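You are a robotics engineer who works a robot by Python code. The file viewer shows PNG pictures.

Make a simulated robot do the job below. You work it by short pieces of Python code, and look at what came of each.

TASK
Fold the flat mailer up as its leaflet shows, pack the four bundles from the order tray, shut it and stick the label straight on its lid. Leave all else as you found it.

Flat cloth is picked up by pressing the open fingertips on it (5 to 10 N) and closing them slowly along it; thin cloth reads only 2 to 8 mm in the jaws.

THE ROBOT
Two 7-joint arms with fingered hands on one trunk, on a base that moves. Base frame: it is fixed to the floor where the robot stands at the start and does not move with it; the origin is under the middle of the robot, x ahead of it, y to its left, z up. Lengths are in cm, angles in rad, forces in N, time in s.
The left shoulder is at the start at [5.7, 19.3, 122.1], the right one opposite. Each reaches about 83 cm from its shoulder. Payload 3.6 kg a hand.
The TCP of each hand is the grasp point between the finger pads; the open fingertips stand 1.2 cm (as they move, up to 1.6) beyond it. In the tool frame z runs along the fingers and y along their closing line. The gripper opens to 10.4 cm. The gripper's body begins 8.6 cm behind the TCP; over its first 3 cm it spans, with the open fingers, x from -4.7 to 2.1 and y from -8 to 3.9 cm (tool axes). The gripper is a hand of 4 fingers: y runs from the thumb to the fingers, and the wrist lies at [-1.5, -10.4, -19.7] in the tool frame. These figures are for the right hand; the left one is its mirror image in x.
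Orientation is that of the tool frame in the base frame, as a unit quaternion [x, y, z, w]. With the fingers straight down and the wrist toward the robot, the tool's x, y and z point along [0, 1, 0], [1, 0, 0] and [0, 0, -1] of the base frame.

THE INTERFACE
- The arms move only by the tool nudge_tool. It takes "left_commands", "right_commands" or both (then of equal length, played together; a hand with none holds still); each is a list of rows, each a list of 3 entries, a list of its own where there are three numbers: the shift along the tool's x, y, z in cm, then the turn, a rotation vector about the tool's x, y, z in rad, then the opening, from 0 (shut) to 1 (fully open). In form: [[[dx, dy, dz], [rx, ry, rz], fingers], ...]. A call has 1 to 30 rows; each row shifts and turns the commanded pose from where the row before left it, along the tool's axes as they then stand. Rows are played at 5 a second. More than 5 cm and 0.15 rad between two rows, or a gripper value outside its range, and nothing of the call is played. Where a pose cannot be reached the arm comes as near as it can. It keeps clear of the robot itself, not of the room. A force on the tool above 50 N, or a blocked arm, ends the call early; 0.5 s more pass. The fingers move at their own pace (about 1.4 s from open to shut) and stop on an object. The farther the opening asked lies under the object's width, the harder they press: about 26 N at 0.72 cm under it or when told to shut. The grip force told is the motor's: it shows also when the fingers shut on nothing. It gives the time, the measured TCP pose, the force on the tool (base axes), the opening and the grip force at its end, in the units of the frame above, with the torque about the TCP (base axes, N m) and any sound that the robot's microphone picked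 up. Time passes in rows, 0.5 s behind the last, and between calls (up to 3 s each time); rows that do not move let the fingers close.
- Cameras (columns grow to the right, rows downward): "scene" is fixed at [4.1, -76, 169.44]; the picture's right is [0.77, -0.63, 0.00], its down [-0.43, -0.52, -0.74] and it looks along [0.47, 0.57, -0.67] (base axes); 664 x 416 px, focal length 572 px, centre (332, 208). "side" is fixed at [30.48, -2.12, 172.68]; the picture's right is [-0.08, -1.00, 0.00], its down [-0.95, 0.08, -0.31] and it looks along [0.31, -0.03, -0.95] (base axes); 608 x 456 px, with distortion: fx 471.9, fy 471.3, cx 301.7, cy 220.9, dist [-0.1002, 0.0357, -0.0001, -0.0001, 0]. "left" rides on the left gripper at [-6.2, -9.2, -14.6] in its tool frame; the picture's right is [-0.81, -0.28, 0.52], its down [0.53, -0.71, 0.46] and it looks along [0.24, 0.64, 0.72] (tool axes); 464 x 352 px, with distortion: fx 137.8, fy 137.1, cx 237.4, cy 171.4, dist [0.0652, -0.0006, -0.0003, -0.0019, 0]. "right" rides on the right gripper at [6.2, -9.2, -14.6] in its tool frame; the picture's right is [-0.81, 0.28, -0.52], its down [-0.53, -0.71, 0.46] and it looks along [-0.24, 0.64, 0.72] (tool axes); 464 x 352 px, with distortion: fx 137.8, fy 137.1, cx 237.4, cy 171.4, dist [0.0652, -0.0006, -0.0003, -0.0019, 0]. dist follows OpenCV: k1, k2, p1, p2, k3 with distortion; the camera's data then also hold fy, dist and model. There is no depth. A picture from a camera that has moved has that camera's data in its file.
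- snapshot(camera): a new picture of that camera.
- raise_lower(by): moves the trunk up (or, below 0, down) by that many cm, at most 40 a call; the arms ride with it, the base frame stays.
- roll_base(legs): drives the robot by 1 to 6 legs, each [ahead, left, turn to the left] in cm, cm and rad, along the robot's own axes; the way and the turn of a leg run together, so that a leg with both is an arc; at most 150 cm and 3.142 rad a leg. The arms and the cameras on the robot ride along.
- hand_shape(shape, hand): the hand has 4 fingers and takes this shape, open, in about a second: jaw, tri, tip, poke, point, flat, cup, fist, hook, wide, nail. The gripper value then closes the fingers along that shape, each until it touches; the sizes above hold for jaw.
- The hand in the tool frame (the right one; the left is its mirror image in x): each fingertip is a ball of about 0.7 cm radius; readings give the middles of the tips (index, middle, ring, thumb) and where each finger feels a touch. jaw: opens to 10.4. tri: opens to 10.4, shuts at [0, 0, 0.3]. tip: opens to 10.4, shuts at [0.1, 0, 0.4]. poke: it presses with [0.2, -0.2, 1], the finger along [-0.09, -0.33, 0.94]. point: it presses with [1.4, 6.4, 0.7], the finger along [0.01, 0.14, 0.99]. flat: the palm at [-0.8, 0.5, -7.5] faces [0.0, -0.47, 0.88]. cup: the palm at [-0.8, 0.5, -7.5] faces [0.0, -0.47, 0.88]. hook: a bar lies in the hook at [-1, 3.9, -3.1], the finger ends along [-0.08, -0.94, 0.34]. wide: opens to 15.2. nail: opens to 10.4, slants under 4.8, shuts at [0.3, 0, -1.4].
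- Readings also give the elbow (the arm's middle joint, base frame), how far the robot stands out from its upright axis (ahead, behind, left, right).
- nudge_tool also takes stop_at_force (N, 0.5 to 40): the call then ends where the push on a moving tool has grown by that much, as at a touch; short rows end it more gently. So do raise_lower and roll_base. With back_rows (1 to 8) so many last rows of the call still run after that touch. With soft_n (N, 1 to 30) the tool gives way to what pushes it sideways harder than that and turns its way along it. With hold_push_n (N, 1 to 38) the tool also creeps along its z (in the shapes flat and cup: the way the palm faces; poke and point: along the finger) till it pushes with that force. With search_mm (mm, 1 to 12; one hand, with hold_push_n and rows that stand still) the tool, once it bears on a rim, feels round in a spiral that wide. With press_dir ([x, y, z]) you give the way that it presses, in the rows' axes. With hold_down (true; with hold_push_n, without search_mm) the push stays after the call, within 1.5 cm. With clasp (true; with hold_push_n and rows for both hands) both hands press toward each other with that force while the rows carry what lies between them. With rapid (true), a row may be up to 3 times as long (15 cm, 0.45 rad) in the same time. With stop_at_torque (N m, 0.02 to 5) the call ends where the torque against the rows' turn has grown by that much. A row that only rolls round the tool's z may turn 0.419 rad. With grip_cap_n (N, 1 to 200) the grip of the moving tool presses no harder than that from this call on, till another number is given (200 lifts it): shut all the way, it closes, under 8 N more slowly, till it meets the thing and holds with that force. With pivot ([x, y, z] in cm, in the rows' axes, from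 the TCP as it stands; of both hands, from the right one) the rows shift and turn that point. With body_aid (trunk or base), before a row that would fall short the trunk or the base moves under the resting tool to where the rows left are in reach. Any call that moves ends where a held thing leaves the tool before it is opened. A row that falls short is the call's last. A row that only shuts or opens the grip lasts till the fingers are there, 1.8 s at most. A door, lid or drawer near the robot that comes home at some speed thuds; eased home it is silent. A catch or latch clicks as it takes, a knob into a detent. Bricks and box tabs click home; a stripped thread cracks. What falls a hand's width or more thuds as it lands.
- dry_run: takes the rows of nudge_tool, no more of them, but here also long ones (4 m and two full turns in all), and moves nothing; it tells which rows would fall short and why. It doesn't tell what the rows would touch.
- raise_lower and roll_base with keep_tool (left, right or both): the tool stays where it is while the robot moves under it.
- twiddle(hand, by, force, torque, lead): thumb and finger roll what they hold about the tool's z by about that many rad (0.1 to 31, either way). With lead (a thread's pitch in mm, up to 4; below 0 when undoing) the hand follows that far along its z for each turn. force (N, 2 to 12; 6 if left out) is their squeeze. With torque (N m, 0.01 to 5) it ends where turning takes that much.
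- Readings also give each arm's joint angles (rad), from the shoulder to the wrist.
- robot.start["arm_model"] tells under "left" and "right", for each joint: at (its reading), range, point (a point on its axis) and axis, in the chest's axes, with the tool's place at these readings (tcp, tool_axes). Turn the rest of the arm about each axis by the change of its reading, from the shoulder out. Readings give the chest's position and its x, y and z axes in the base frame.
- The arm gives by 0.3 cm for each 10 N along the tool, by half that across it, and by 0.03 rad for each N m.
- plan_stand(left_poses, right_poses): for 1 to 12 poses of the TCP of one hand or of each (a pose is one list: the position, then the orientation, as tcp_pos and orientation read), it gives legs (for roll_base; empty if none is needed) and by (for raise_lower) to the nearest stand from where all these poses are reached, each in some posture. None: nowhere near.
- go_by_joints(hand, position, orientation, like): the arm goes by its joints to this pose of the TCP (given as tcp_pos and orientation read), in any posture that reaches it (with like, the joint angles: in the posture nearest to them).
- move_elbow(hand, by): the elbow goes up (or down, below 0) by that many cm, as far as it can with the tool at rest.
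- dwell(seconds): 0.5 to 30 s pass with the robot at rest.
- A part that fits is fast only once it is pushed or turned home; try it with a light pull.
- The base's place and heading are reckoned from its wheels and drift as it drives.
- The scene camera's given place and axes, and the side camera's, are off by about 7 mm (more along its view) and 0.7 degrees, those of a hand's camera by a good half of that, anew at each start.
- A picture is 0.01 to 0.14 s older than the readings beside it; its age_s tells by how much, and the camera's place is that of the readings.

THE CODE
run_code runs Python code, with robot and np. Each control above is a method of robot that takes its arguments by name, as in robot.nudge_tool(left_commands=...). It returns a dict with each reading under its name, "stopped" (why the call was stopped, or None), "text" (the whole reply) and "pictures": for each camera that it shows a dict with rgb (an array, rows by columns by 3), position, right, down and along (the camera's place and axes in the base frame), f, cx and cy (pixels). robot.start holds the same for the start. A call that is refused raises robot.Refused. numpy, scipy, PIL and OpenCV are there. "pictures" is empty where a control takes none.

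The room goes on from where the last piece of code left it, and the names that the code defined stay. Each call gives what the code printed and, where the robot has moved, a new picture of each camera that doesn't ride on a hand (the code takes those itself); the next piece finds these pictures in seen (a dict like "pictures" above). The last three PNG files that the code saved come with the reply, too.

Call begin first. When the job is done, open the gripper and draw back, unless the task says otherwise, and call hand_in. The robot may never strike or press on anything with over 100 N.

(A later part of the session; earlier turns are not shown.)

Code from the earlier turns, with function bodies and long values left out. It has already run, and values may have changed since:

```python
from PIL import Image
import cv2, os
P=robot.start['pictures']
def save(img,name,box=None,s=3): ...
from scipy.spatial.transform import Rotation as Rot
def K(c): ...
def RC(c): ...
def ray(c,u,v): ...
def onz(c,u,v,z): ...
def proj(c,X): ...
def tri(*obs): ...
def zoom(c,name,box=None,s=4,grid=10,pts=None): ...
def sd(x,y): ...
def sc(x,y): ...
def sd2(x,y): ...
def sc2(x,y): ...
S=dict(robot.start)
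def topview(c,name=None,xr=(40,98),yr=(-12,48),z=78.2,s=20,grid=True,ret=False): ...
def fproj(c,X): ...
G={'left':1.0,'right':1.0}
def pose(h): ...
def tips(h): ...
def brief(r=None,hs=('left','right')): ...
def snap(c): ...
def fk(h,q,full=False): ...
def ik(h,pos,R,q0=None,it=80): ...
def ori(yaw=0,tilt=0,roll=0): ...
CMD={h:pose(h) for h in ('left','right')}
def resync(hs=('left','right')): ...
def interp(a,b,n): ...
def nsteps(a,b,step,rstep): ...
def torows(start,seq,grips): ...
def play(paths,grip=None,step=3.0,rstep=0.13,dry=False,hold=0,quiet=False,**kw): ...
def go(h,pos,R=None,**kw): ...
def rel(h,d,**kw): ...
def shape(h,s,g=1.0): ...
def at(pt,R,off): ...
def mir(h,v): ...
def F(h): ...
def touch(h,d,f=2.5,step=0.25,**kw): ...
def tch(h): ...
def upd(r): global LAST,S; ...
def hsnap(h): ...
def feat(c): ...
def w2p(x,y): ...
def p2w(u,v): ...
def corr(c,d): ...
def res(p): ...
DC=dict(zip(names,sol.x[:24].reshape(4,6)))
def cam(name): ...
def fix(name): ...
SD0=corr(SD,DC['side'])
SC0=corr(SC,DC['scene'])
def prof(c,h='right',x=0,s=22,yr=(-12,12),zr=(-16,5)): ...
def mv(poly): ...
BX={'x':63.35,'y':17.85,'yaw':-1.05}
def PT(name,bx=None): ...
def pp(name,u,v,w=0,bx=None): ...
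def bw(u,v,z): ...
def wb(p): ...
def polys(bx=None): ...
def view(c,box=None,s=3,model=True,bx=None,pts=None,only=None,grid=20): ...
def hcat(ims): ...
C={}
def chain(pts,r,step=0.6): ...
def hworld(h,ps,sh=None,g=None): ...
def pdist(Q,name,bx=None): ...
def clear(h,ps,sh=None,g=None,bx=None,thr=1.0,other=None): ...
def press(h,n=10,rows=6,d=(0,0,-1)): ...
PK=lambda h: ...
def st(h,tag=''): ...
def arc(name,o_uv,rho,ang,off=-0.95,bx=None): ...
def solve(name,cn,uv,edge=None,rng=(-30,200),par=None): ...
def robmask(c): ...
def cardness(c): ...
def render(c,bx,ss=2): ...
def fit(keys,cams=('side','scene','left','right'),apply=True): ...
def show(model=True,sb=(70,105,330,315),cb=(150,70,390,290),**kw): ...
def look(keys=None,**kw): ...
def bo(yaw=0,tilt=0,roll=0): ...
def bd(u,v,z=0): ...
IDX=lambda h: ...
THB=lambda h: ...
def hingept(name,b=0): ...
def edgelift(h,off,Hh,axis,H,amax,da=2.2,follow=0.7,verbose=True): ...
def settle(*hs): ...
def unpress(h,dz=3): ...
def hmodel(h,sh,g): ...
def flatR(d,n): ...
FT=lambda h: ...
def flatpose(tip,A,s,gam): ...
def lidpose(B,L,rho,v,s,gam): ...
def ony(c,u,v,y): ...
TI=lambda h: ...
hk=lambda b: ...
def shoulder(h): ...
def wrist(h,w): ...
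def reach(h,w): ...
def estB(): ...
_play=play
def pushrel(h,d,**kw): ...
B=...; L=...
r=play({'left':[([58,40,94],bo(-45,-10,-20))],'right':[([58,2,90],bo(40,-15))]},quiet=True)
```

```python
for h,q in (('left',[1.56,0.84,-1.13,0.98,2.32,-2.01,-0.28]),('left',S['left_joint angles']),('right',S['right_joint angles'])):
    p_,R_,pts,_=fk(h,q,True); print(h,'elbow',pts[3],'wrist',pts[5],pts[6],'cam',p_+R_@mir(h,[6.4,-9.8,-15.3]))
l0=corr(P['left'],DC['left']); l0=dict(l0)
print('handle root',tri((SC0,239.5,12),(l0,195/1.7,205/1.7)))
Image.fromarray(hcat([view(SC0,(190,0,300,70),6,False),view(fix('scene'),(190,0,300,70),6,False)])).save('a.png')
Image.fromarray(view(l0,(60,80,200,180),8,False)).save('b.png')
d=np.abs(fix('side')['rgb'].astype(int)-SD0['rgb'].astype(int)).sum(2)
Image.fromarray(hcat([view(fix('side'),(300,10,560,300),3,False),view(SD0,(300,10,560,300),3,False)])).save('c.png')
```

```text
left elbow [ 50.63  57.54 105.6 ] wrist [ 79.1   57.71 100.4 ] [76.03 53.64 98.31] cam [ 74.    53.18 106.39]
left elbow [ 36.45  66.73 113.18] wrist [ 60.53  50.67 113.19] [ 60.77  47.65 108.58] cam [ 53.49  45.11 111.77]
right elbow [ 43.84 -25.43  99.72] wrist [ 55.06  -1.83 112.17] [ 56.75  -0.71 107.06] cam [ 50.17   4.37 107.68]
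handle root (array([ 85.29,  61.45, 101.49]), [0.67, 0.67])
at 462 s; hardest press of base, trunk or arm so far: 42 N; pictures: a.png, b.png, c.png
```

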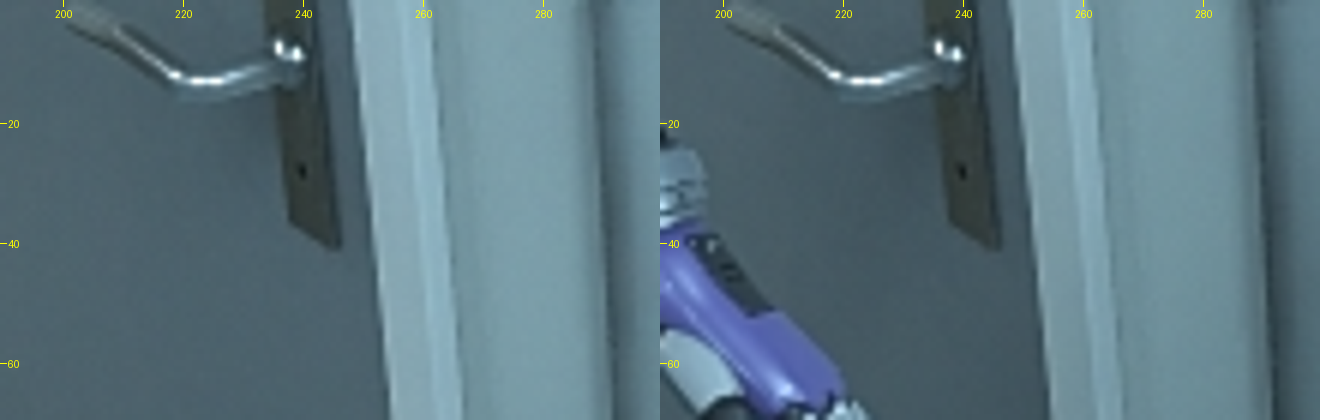

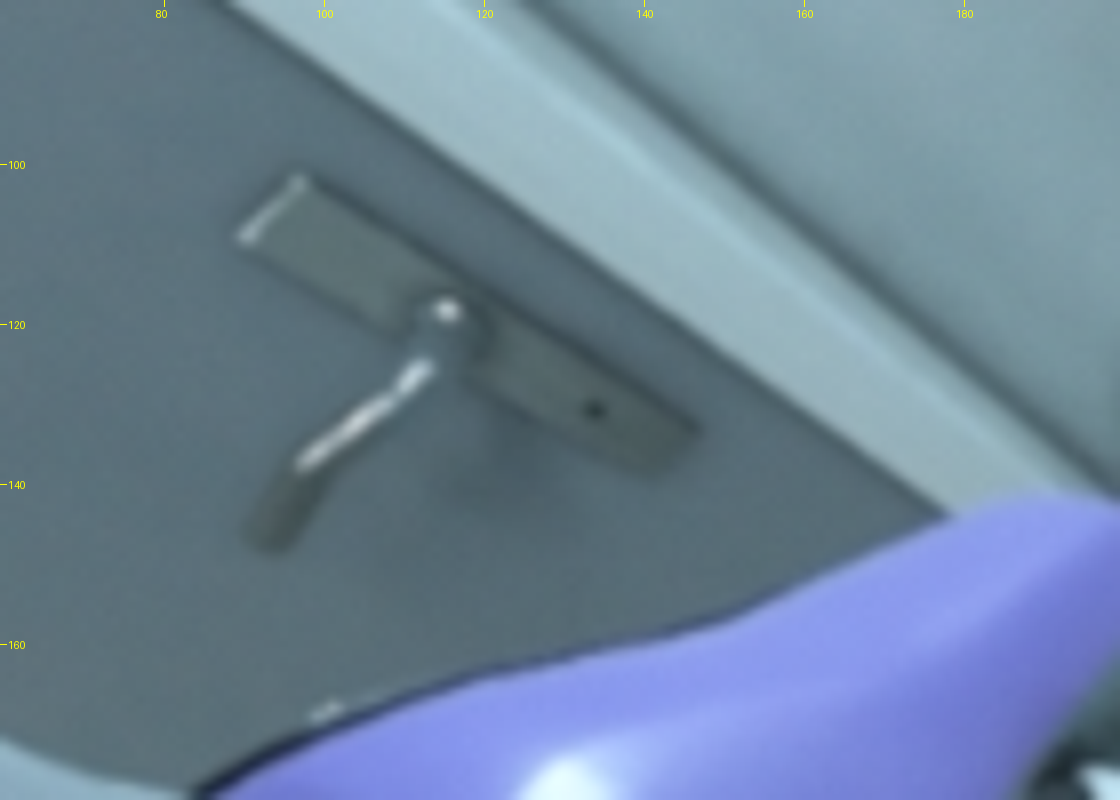

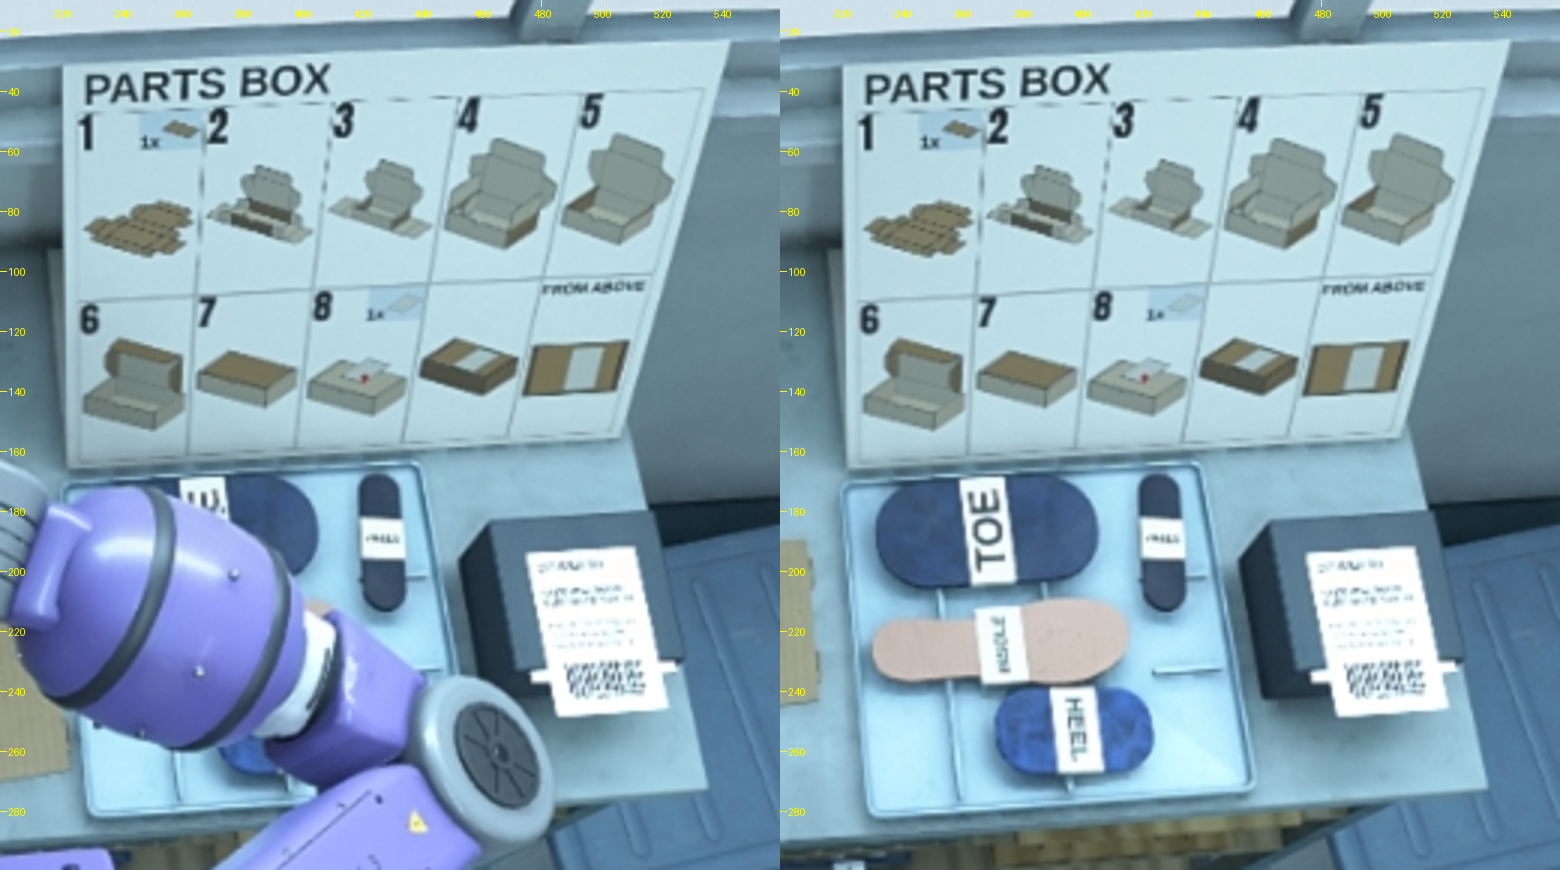

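```python
def keepout(h,w):
    wr=wrist(h,w); cm=w[0]+w[1].apply(mir(h,[6.4,-9.8,-15.3])); bad=[]
    for nm,p,r in (('wrist',wr,7),('cam',cm,4),('tcp',w[0],5)):
        if p[0]+r>74 and p[1]+r>54: bad.append(nm+' door')
        if p[0]+r>86: bad.append(nm+' sill')
        if p[1]-r<-9.5 and p[0]+r>74+0.45*(p[2]-76) and p[2]<112 and nm!='tcp': bad.append(nm+' leaflet')
    return bad
def play(paths,*a,**kw):
    if not kw.pop('unsafe',False):
        for h in paths:
            cur=CMD[h]
            for w in paths[h]:
                w=(np.array(w[0],float),w[1])
                for x in interp(cur,w,4):
                    b=keepout(h,x)
                    if b: raise RuntimeError('keep-out %s %s %s'%(h,b,wrist(h,x)))
                cur=w
    return _play(paths,*a,**kw)
def safe(paths,**kw):
    t=play(paths,dry=True,**{k:v for k,v in kw.items() if k in('grip','step','rstep','unsafe')})
    if 'every row' not in t: raise RuntimeError(t)
    kw.setdefault('quiet',True); r=play(paths,**kw)
    if r.get('bad'): brief(r); raise RuntimeError('stopped '+str(r['stopped']))
    return r
resync()
r=upd(robot.raise_lower(by=6,stop_at_force=10)); resync(); print(r['stopped'],S['chest position'])
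r=upd(robot.roll_base(legs=[[-8.5,0,0]])); resync(); print(r['stopped'],S['robot x, y, heading'],S['chest position']); brief()
shape('left','point')
safe({'left':[([56,40,92],ori(-30,-15))],'right':[([55,-6,90],ori(30,-15))]},hold=2); brief()
look(['x','y','yaw','B','Lid'])
fit(['x','y','yaw'],cams=('side','scene'),apply=False); fit(['x','y','yaw'],cams=('left',),apply=False); fit(['x','y','yaw'],cams=('right',),apply=False)
```

```text
None [26.68, 17.02, 122.77]
None [14.24, 17.1, -0.004] [18.15, 17.02, 122.68]
L [ 49.4   40.05 100.08] F [ 0.  -0.1  0.5] T [ 0.   -0.03  0.04] w 0.0 g 0.0 q [ 1.02  1.31 -0.58  2.09  1.84 -1.32 -0.17]
R [49.74  2.23 96.3 ] F [0.3 0.  0.3] T [ 0.02 -0.01 -0.03] w 9.59 g 0.0 q [ 1.04  0.87 -0.66  2.41  1.04 -1.72  0.54]
L [56.09 39.96 91.92] F [-0.4 -0.4  0.1] T [-0.01  0.    0.  ] w 9.57 g 0.1 q [ 1.05  1.11 -0.76  2.12  1.11 -1.35  0.32]
R [55.03 -5.83 89.91] F [ 0.6 -0.9 -0.7] T [ 0.   -0.03  0.02] w 9.59 g 0.1 q [ 0.85  1.03 -0.59  2.14  1.02 -1.39  0.27]
fit {'x': 56.9, 'y': 16.56, 'yaw': 1.89, 'B': 91.74, 'Lid': -19.72} +- [0.02 0.03 0.1  0.17 0.26]
fit {'x': 56.9, 'y': 16.6, 'yaw': 1.85} +- [0.04 0.07 0.17]
fit {'x': 56.88, 'y': 16.57, 'yaw': 1.81} +- [0.04 0.06 0.16]
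fit {'x': 56.92, 'y': 16.52, 'yaw': 1.97} +- [0.04 0.06 0.16]
at 476 s; hardest press of base, trunk or arm so far: 42 N; pictures: scene, side, a.png, b.png
```

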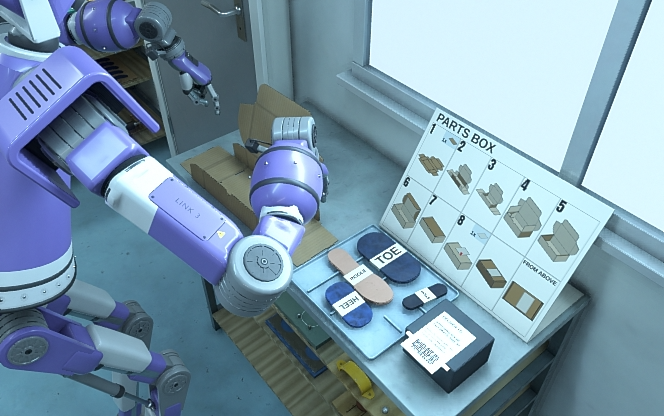

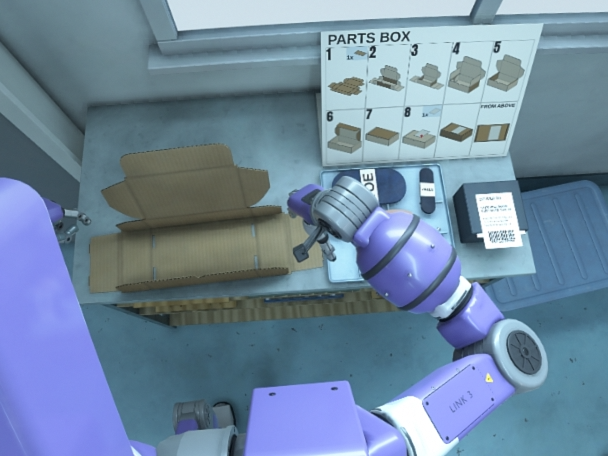

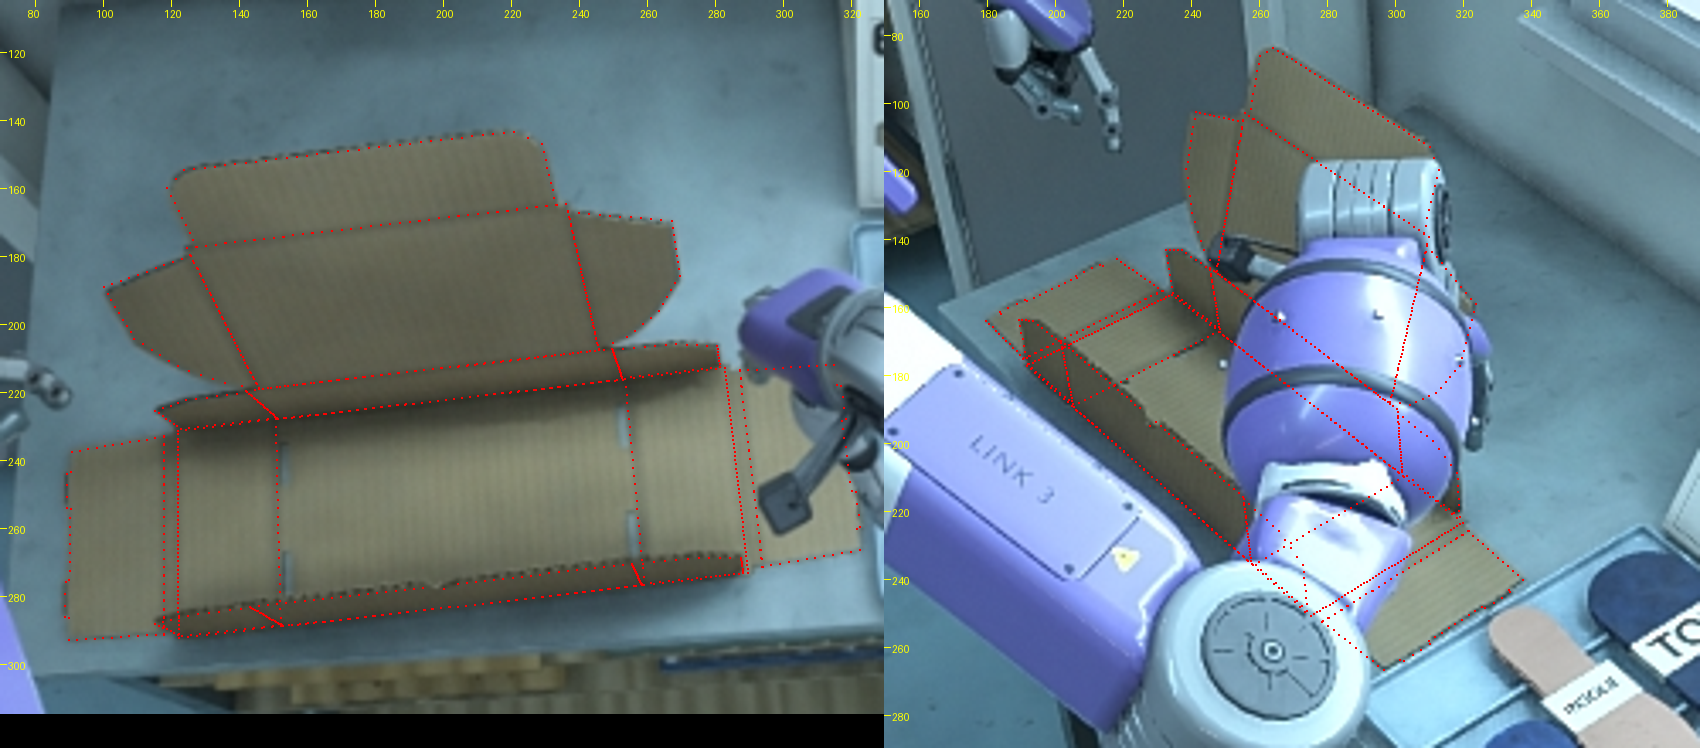

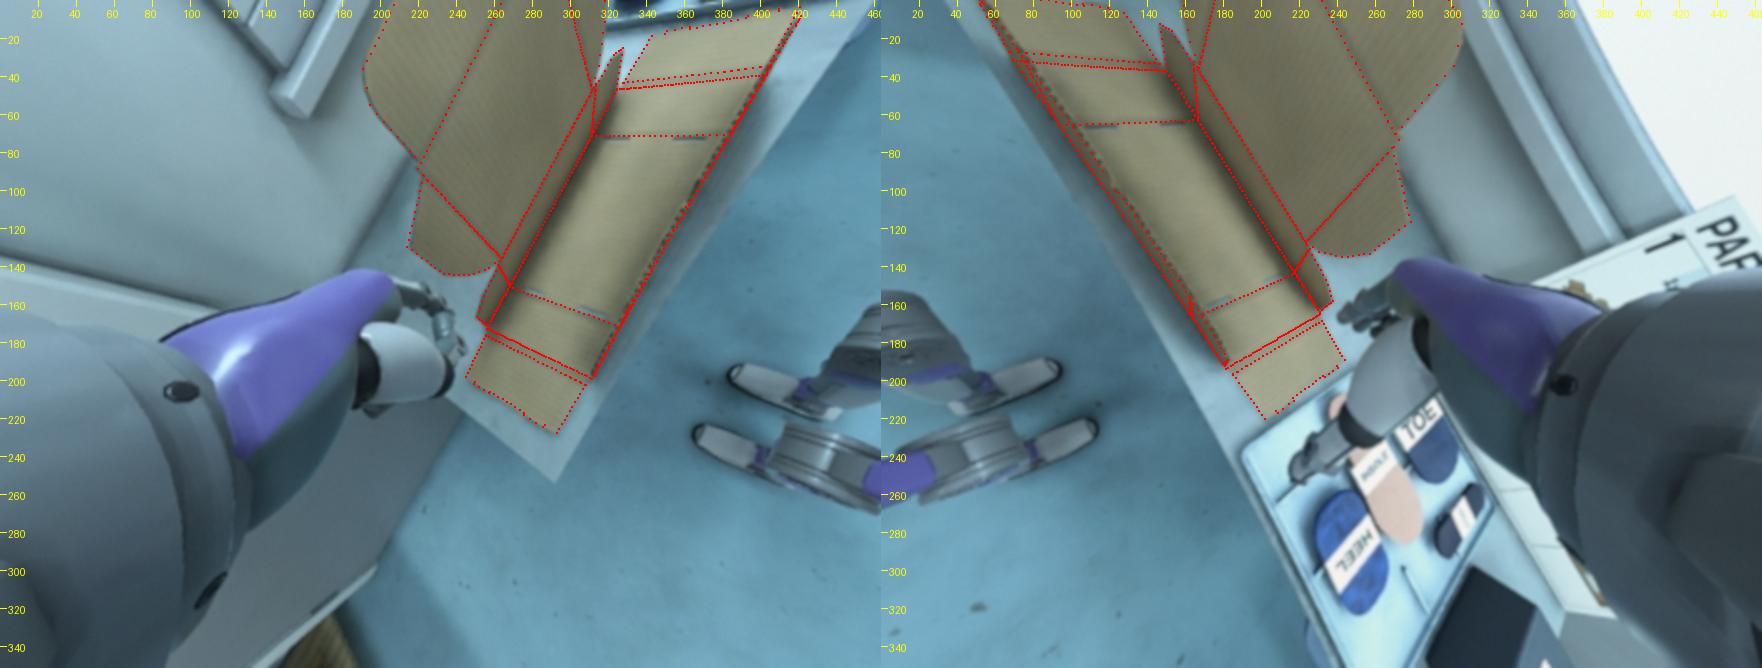

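```python
print(S['left_fingertips'])
PTI=lambda h: mir(h,[1.34,6.25,0.0])
def earpose(h,name,a,yaw,tilt=-12,rho=4.9,z=4.0):
    sg=-1 if name[0]=='F' else 1
    return at(arc(name,sg*(6.5+z),rho,a,-.9),bo(yaw,tilt),PTI(h))
pr=(bw(-1,-3.3,1.8),bo(75,0))
print(clear('right',pr,'jaw',1,bx=dict(BX,FL=130,BL=130),thr=2))
for name,yw in (('FL',lambda a:-45),('BL',lambda a:-80+a*.45)):
    for a in (-12,0,30,60,90,110,130):
        w=earpose('left',name,a,yw(a)); print(name,a,reach('left',w),clear('left',w,'point',1,bx=dict(BX,**{name:max(a,0)},**({'FL':90} if name=='BL' else {})),other=[pr,'jaw',1],thr=.9))
```

```text
[[-1.34, 6.1, 0.04], [0.99, -0.65, -5.89], [2.52, -1.0, -6.34], [-1.77, 3.06, -2.66]]
{'base-mid': 0.5, 'base-thumb': 0.6, 'base-index': 0.5, 'B-mid': 2.0, 'Lid-mid': 2.0, 'SR-thumb': 1.8, 'table-mid': 0.8, 'table-thumb': 0.9, 'table-index': 0.8}
FL -12 28.9 {'FL-index': 0.4, 'HH index/index': 13.2}
FL 0 29.7 {'FL-index': -0.6, 'HH index/index': 13.0}
FL 30 31.6 {'FL-index': -0.7, 'HH index/index': 11.8}
FL 60 33.1 {'FL-index': -0.5, 'HH index/index': 9.8}
FL 90 33.8 {'FL-index': -0.3, 'HH index/index': 7.4}
FL 110 33.8 {'FL-index': -0.2, 'HH index/index': 5.7}
FL 130 33.3 {'FL-thumb': 0.4, 'FL-index': -0.0, 'HH index/index': 4.2}
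BL -12 50.7 {'WL-palm': 0.3, 'WL-index': -0.0, 'HH index/mid': 12.5}
BL 0 48.8 {'BL-index': 0.1, 'WL-palm': 0.4, 'WL-index': 0.3, 'HH index/mid': 12.5}
BL 30 43.8 {'BL-index': -0.0, 'HH index/mid': 11.8}
BL 60 39.2 {'BL-index': -0.3, 'HH index/index': 9.9}
BL 90 35.8 {'BL-index': -0.5, 'HH index/index': 7.6}
BL 110 34.7 {'BL-index': -0.6, 'HH index/index': 6.0}
BL 130 34.4 {'BL-index': -0.7, 'HH index/index': 4.7}
at 476 s; hardest press of base, trunk or arm so far: 42 N; pictures: none, as the robot has not moved
```

```python
def snug(h,w,name,bx,sh=None,g=None,sign=-1,gap=0.0):
    """shift pose w along the panel's normal until the hand model just touches its outer (sign -1) face"""
    n=PT(name,bx)[:3,2]*sign
    for _ in range(4):
        Q,r,lab=hworld(h,w,sh,g); d=(pdist(Q,name,bx)-r).min(); w=(w[0]+n*(gap-d),w[1])
    return w
def earw(h,name,a,yaw,rho=4.9,gap=0):
    w=at(arc(name,(-1 if name[0]=='F' else 1)*10.5,rho,a,-1.4),bo(yaw,-8),PTI(h)); return snug(h,w,name,dict(BX,**{name:a}),'point',1,gap=gap)
def hold(h,w,n=15,via=None):
    safe({h:(via or [])+[(w[0]+[0,0,9],w[1]),(w[0]+[0,0,1.5],w[1])]}); settle(h); go(h,*w,quiet=True); press(h,n,10); st(h,'hold')
hold('right',pr,15,via=[(bw(-3,-12,12),bo(55,-5))])
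w0=earw('left','FL',0,-50,gap=.8)
safe({'left':[(w0[0]+[0,0,8],w0[1]),w0]}); settle('left')
for seg in ((0,15,30,45),(60,75,90),(100,110,120,128)):
    safe({'left':[earw('left','FL',a,-50) for a in seg]},step=.6); st('left',seg[-1])
upd(robot.dwell(seconds=3)); BX['FL']=128; look(); os.replace('b.png','c.png')
safe({'left':[earw('left','FL',a,-50) for a in (110,90,70)]},step=.8); rel('left',[0,0,6],quiet=True)
BX['FL']=88; look()
```

```text
hold R tcp [56.24 13.41 77.28] F [-2.8 -3.6 14.7] idx [56.88 19.14 77.12] th [54.91  7.77 76.94] [None, [58.44, 19.17, 76.37], None, [54.93, 7.66, 76.29]]
45 L tcp [49.03 37.45 80.82] F [-5.4  0.6  2.9] idx [51.65 32.38 79.91] th [49.96 33.74 83.04] [[52.28, 32.25, 79.18], None, None, None]
90 L tcp [51.61 34.12 80.91] F [-5.3  4.2  4.2] idx [55.17 28.04 80.44] th [52.53 30.42 83.16] [[55.87, 27.66, 79.88], None, None, None]
128 L tcp [51.5  30.78 80.86] F [-5.2  1.6  0.8] idx [54.39 25.29 80.  ] th [52.45 27.08 83.09] [[54.93, 25.11, 79.35], None, None, None]
at 512 s; hardest press of base, trunk or arm so far: 42 N; pictures: scene, side, c.png, a.png, b.png
```

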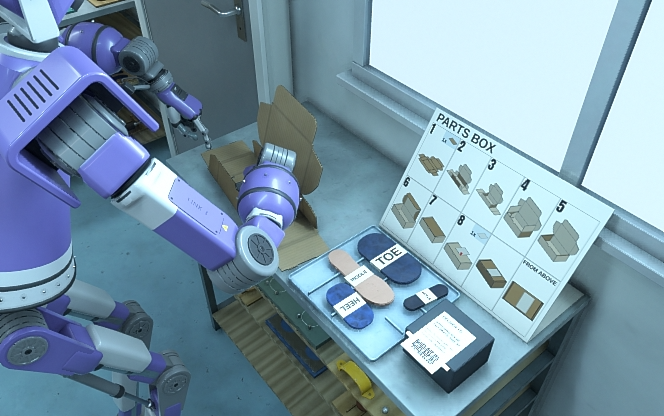

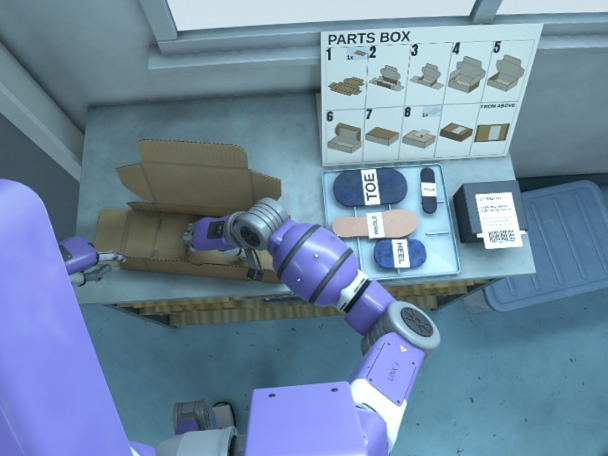

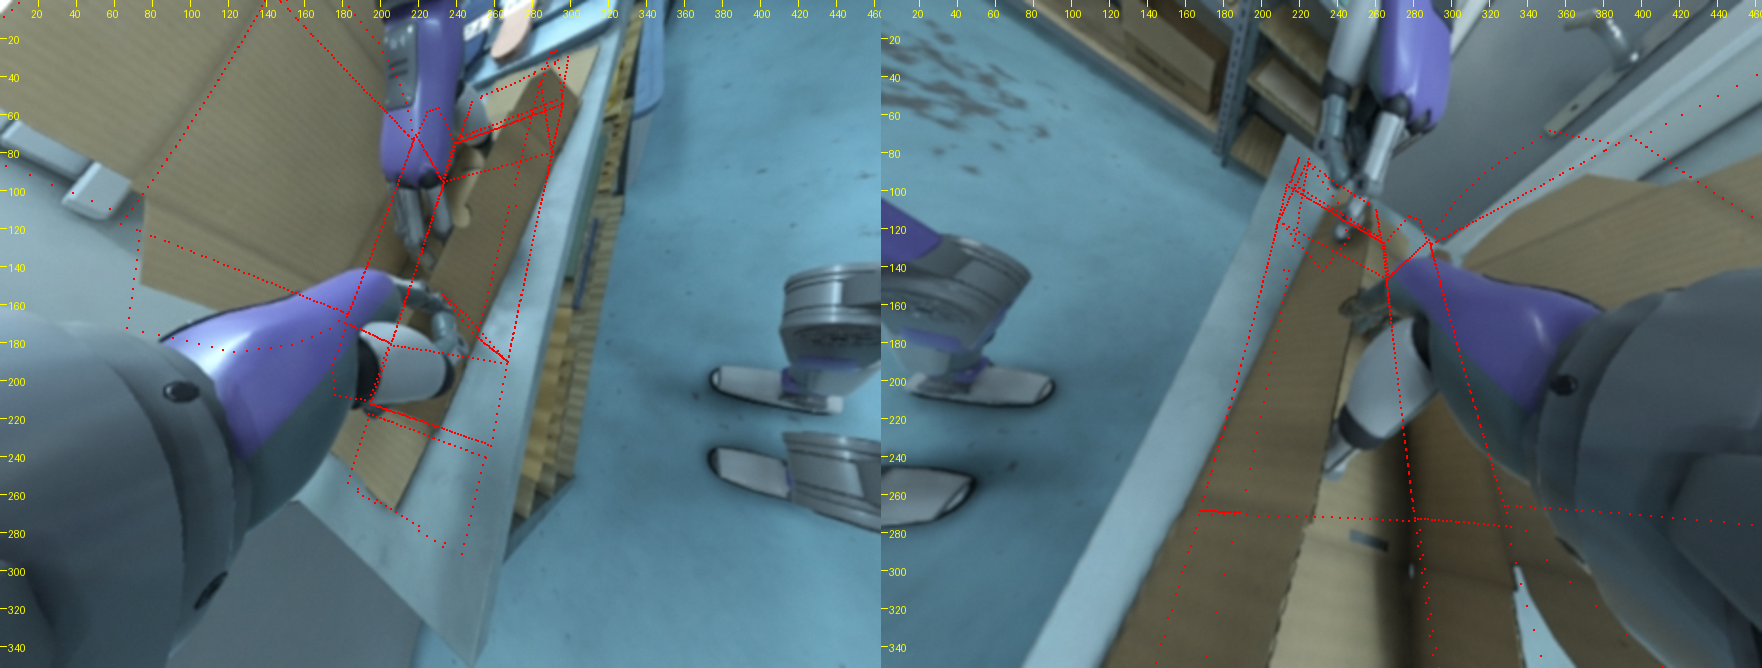

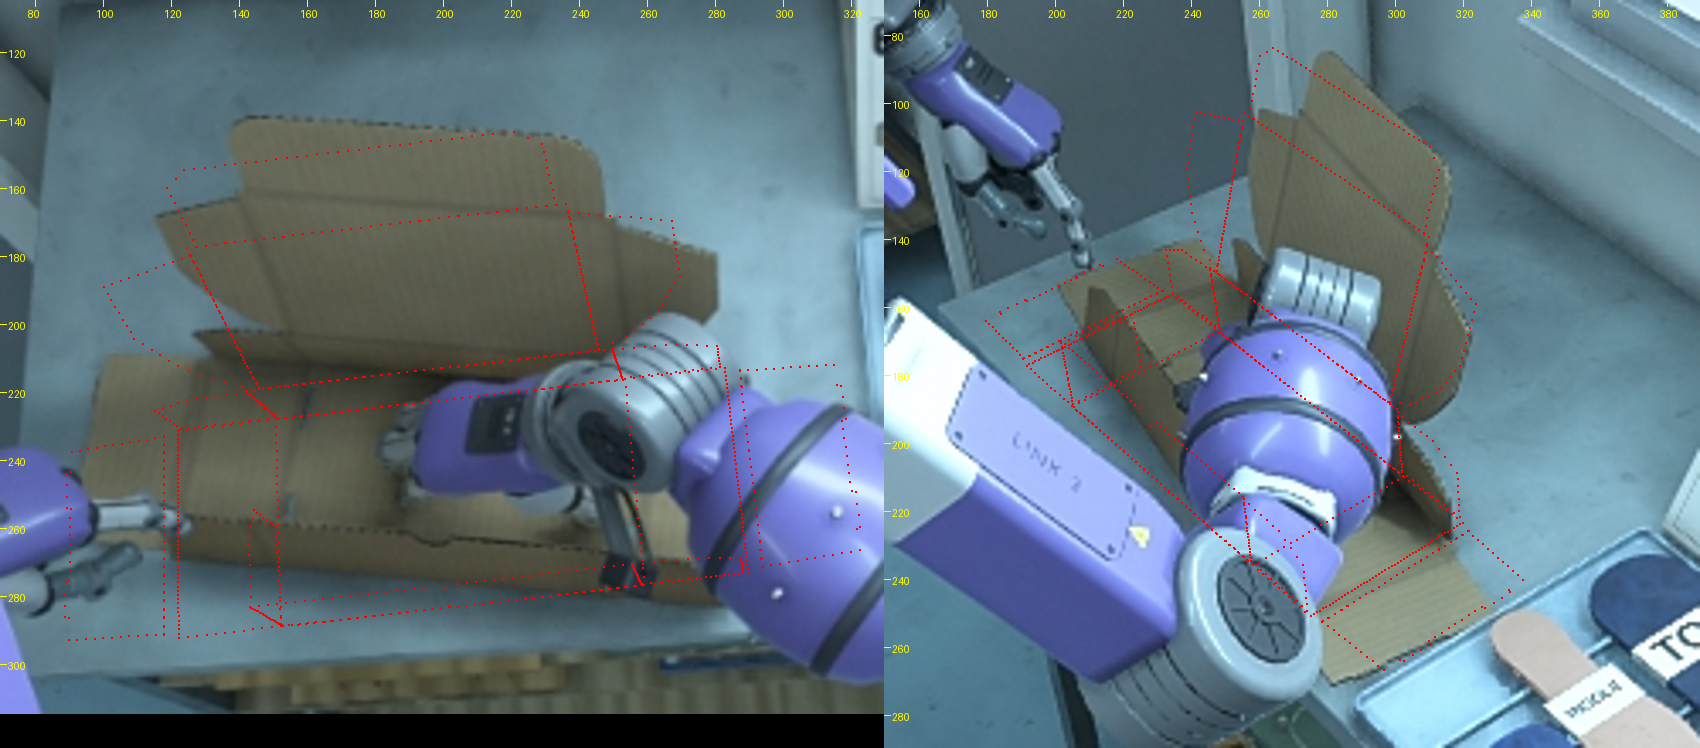

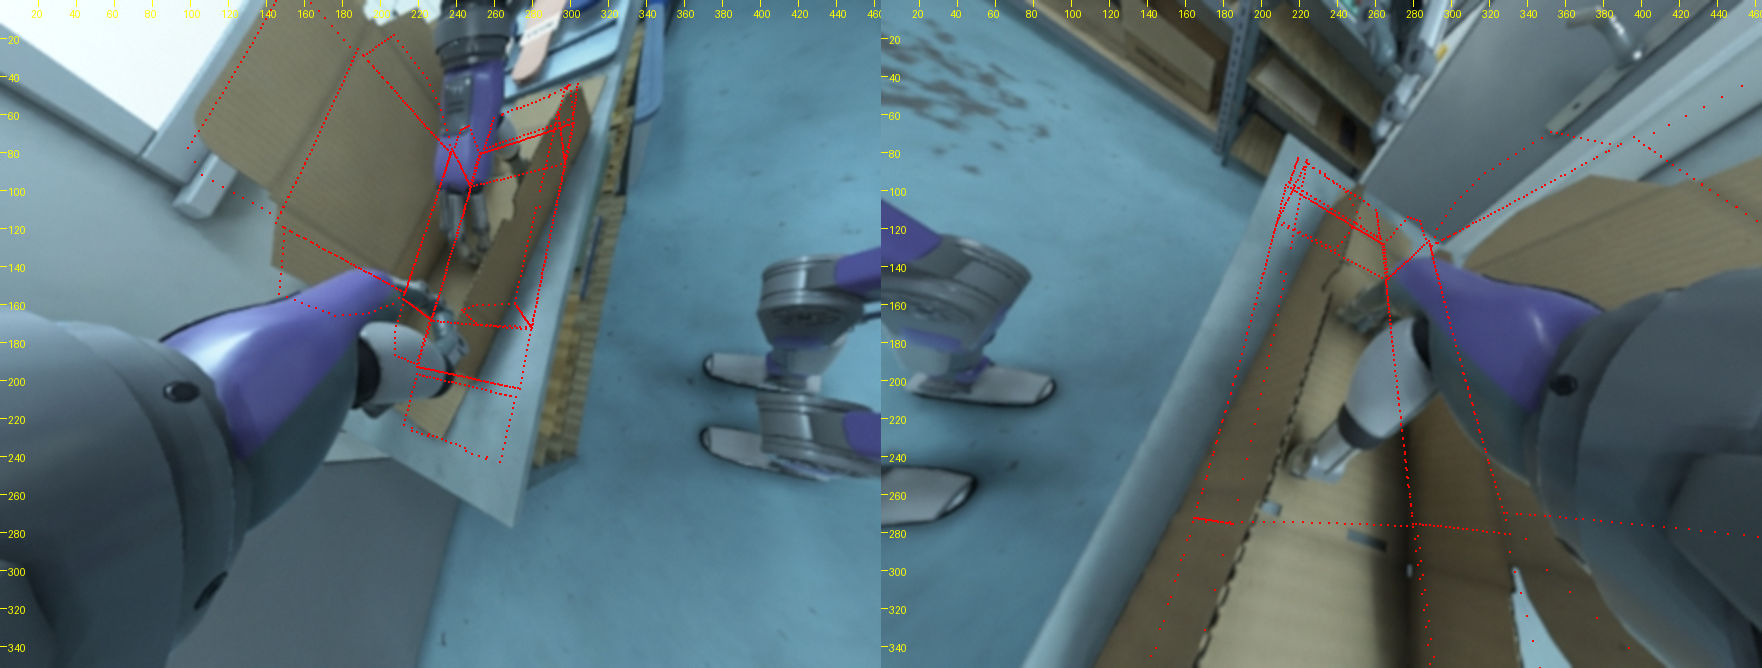

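```python
unpress('right',2); rel('right',[0.5,0,8],quiet=True,step=1.5)
safe({'left':[([55,40,92],ori(-30,-15))],'right':[([54,-8,92],ori(30,-15))]},hold=2); settle('left','right')
BX.update(x=58.5,y=15.8,yaw=-10,FL=3,F=100)
look(['x','y','yaw','B','Lid'])
Image.fromarray(hcat([view(C['side'],(300,150,560,300),3,False),view(SD0,(300,150,560,300),3,False)])).save('c.png')
```

```text
! off right 1.05 0.028
fit {'x': 58.45, 'y': 15.95, 'yaw': -9.84, 'B': 93.44, 'Lid': -20.6} +- [0.03 0.04 0.1  0.18 0.26]
at 521 s; hardest press of base, trunk or arm so far: 42 N; pictures: scene, side, a.png, b.png, c.png
```

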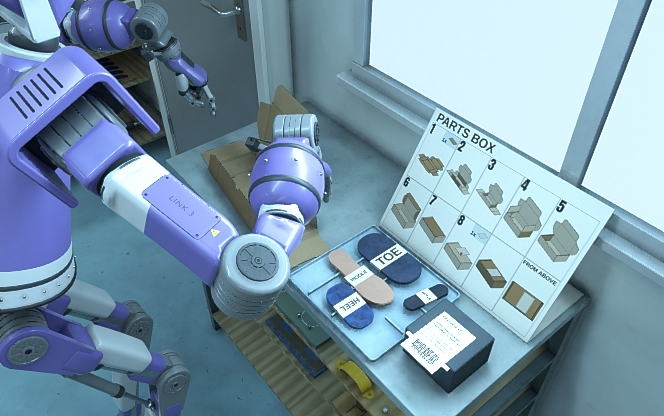

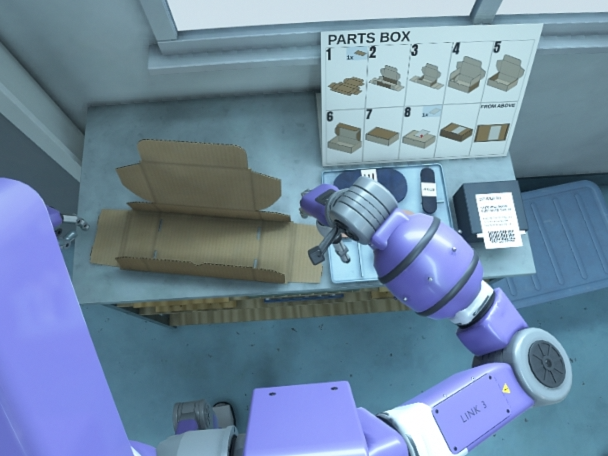

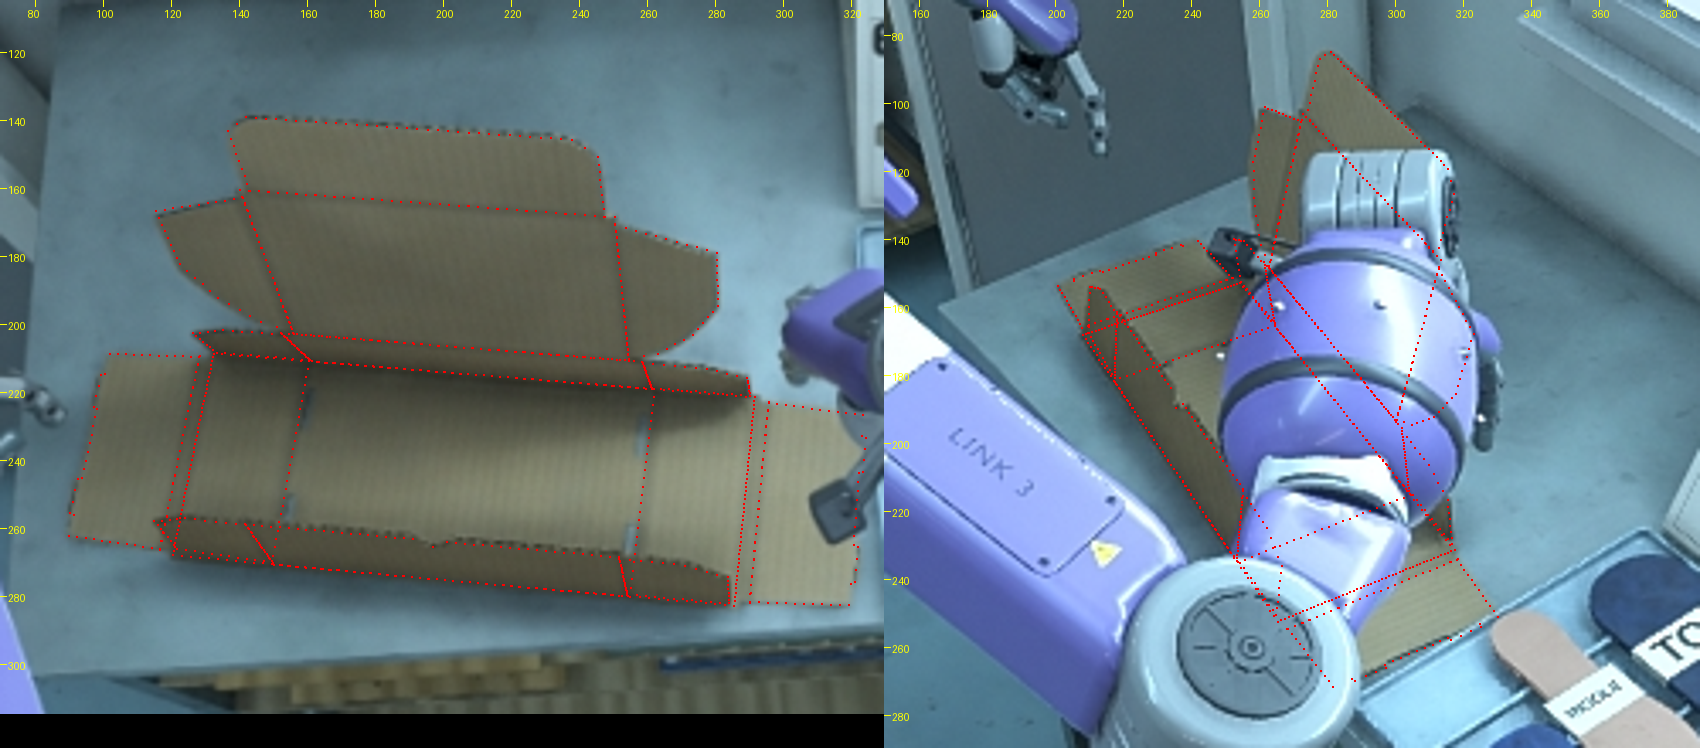

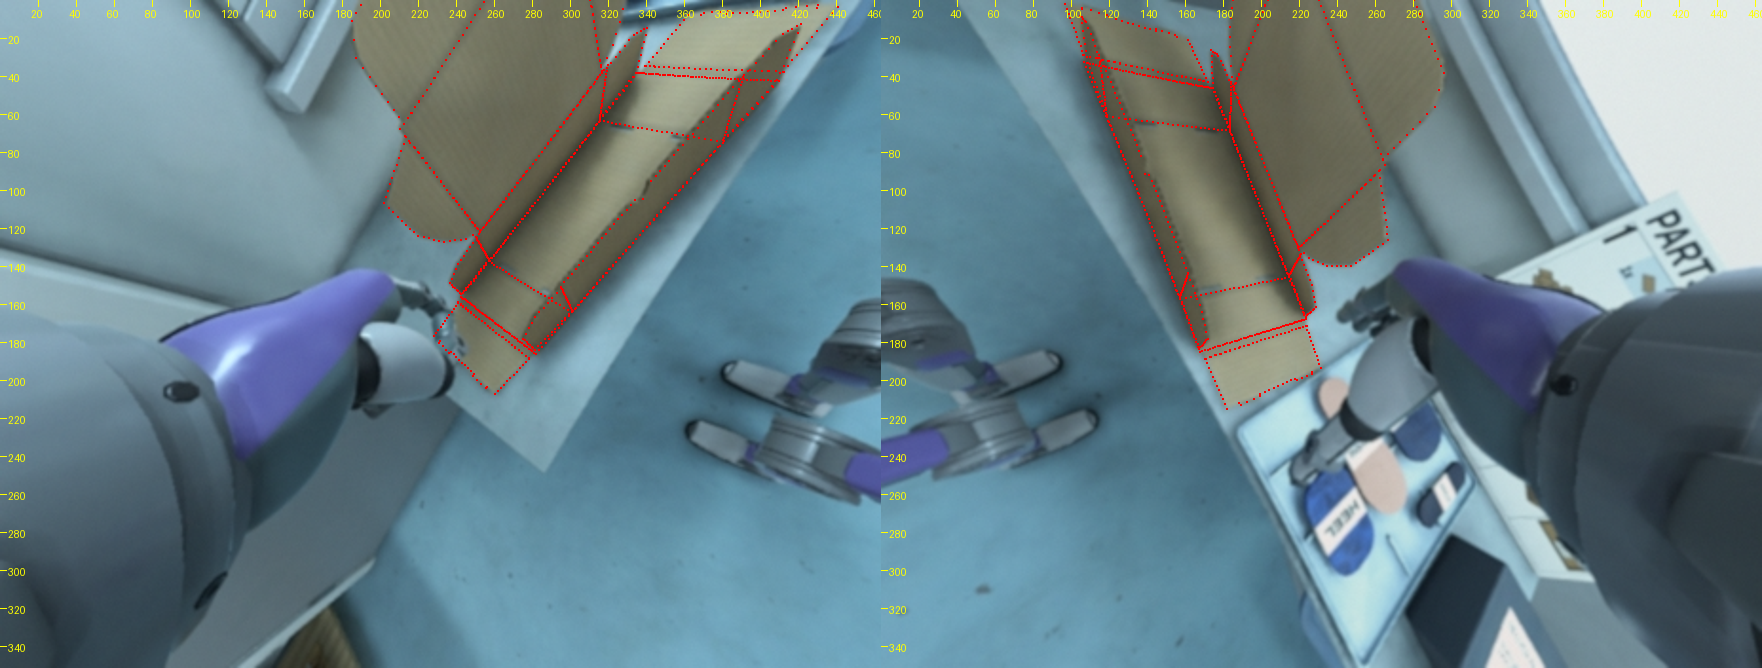

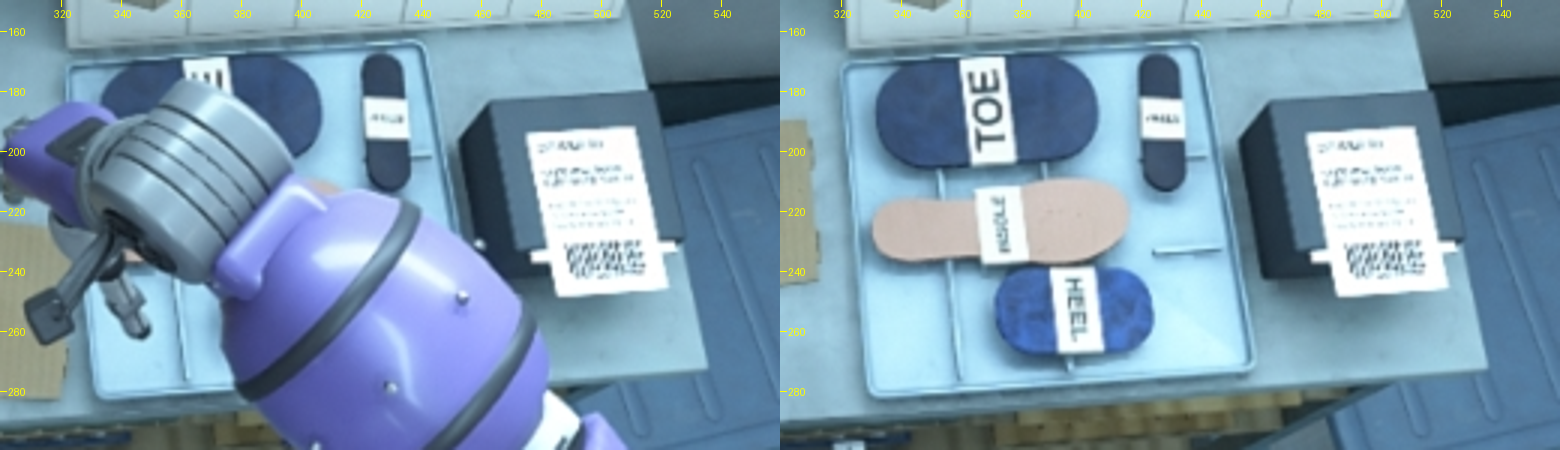

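```python
BX.update(F=101,FL=0,B=92,Lid=-19)
def boxT(x,y,yaw): 
    T=np.eye(4); T[:3,:3]=Rot.from_euler('z',yaw,degrees=True).as_matrix(); T[:2,3]=[x,y]; return T
def carry(w,x,y,yaw):
    T=boxT(x,y,yaw)@np.linalg.inv(boxT(BX['x'],BX['y'],BX['yaw'])); return (T[:3,:3]@w[0]+T[:3,3],Rot.from_matrix(T[:3,:3])*w[1])
shape('left','jaw')
w=(pp('F',-6.65-3.8,2.0),bo(0,-10)); print(clear('left',w,'jaw',.4))
up=w[1].apply([0,0,-1])
safe({'left':[(w[0]+up*8+[-3,8,0],w[1]),(w[0]+up*6,w[1]),w]},grip=.4); settle('left')
r=rel('left',[0,0,0],grip=0,grip_cap_n=10,hold=2,quiet=True); st('left'); brief(r,['left'])
w2=carry(CMD['left'],58.0,19.0,-1)
r=safe({'left':[carry(CMD['left'],58.3,18.0,-8),w2]},step=.5,rstep=.04); st('left')
BX.update(x=58,y=19,yaw=-1)
look(['x','y','yaw'])
```

```text
{}
 L tcp [52.9  18.81 79.78] F [-0.2 -0.3  0.2] idx [52.92 18.12 79.41] th [51.78 19.02 79.6 ] [[52.48, 18.15, 79.46], [52.76, 19.93, 79.56], [52.96, 21.52, 79.76], [52.31, 18.87, 79.54]]
L [52.9  18.81 79.78] F [-0.2 -0.3  0.2] T [-0.04  0.02  0.03] w 0.0 g 10.1 q [ 0.93  0.47 -1.15  2.03  0.27 -1.54  1.05]
 L tcp [52.13 20.98 79.95] F [ 0.  -0.7  0.3] idx [52.17 20.36 79.59] th [50.89 21.01 79.87] [[51.68, 20.36, 79.74], [51.7, 22.08, 79.71], [51.84, 23.8, 79.9], [51.46, 20.98, 79.78]]
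fit {'x': 57.59, 'y': 18.92, 'yaw': -0.28} +- [0.02 0.03 0.09]
at 529 s; hardest press of base, trunk or arm so far: 42 N; pictures: scene, side, a.png, b.png
```

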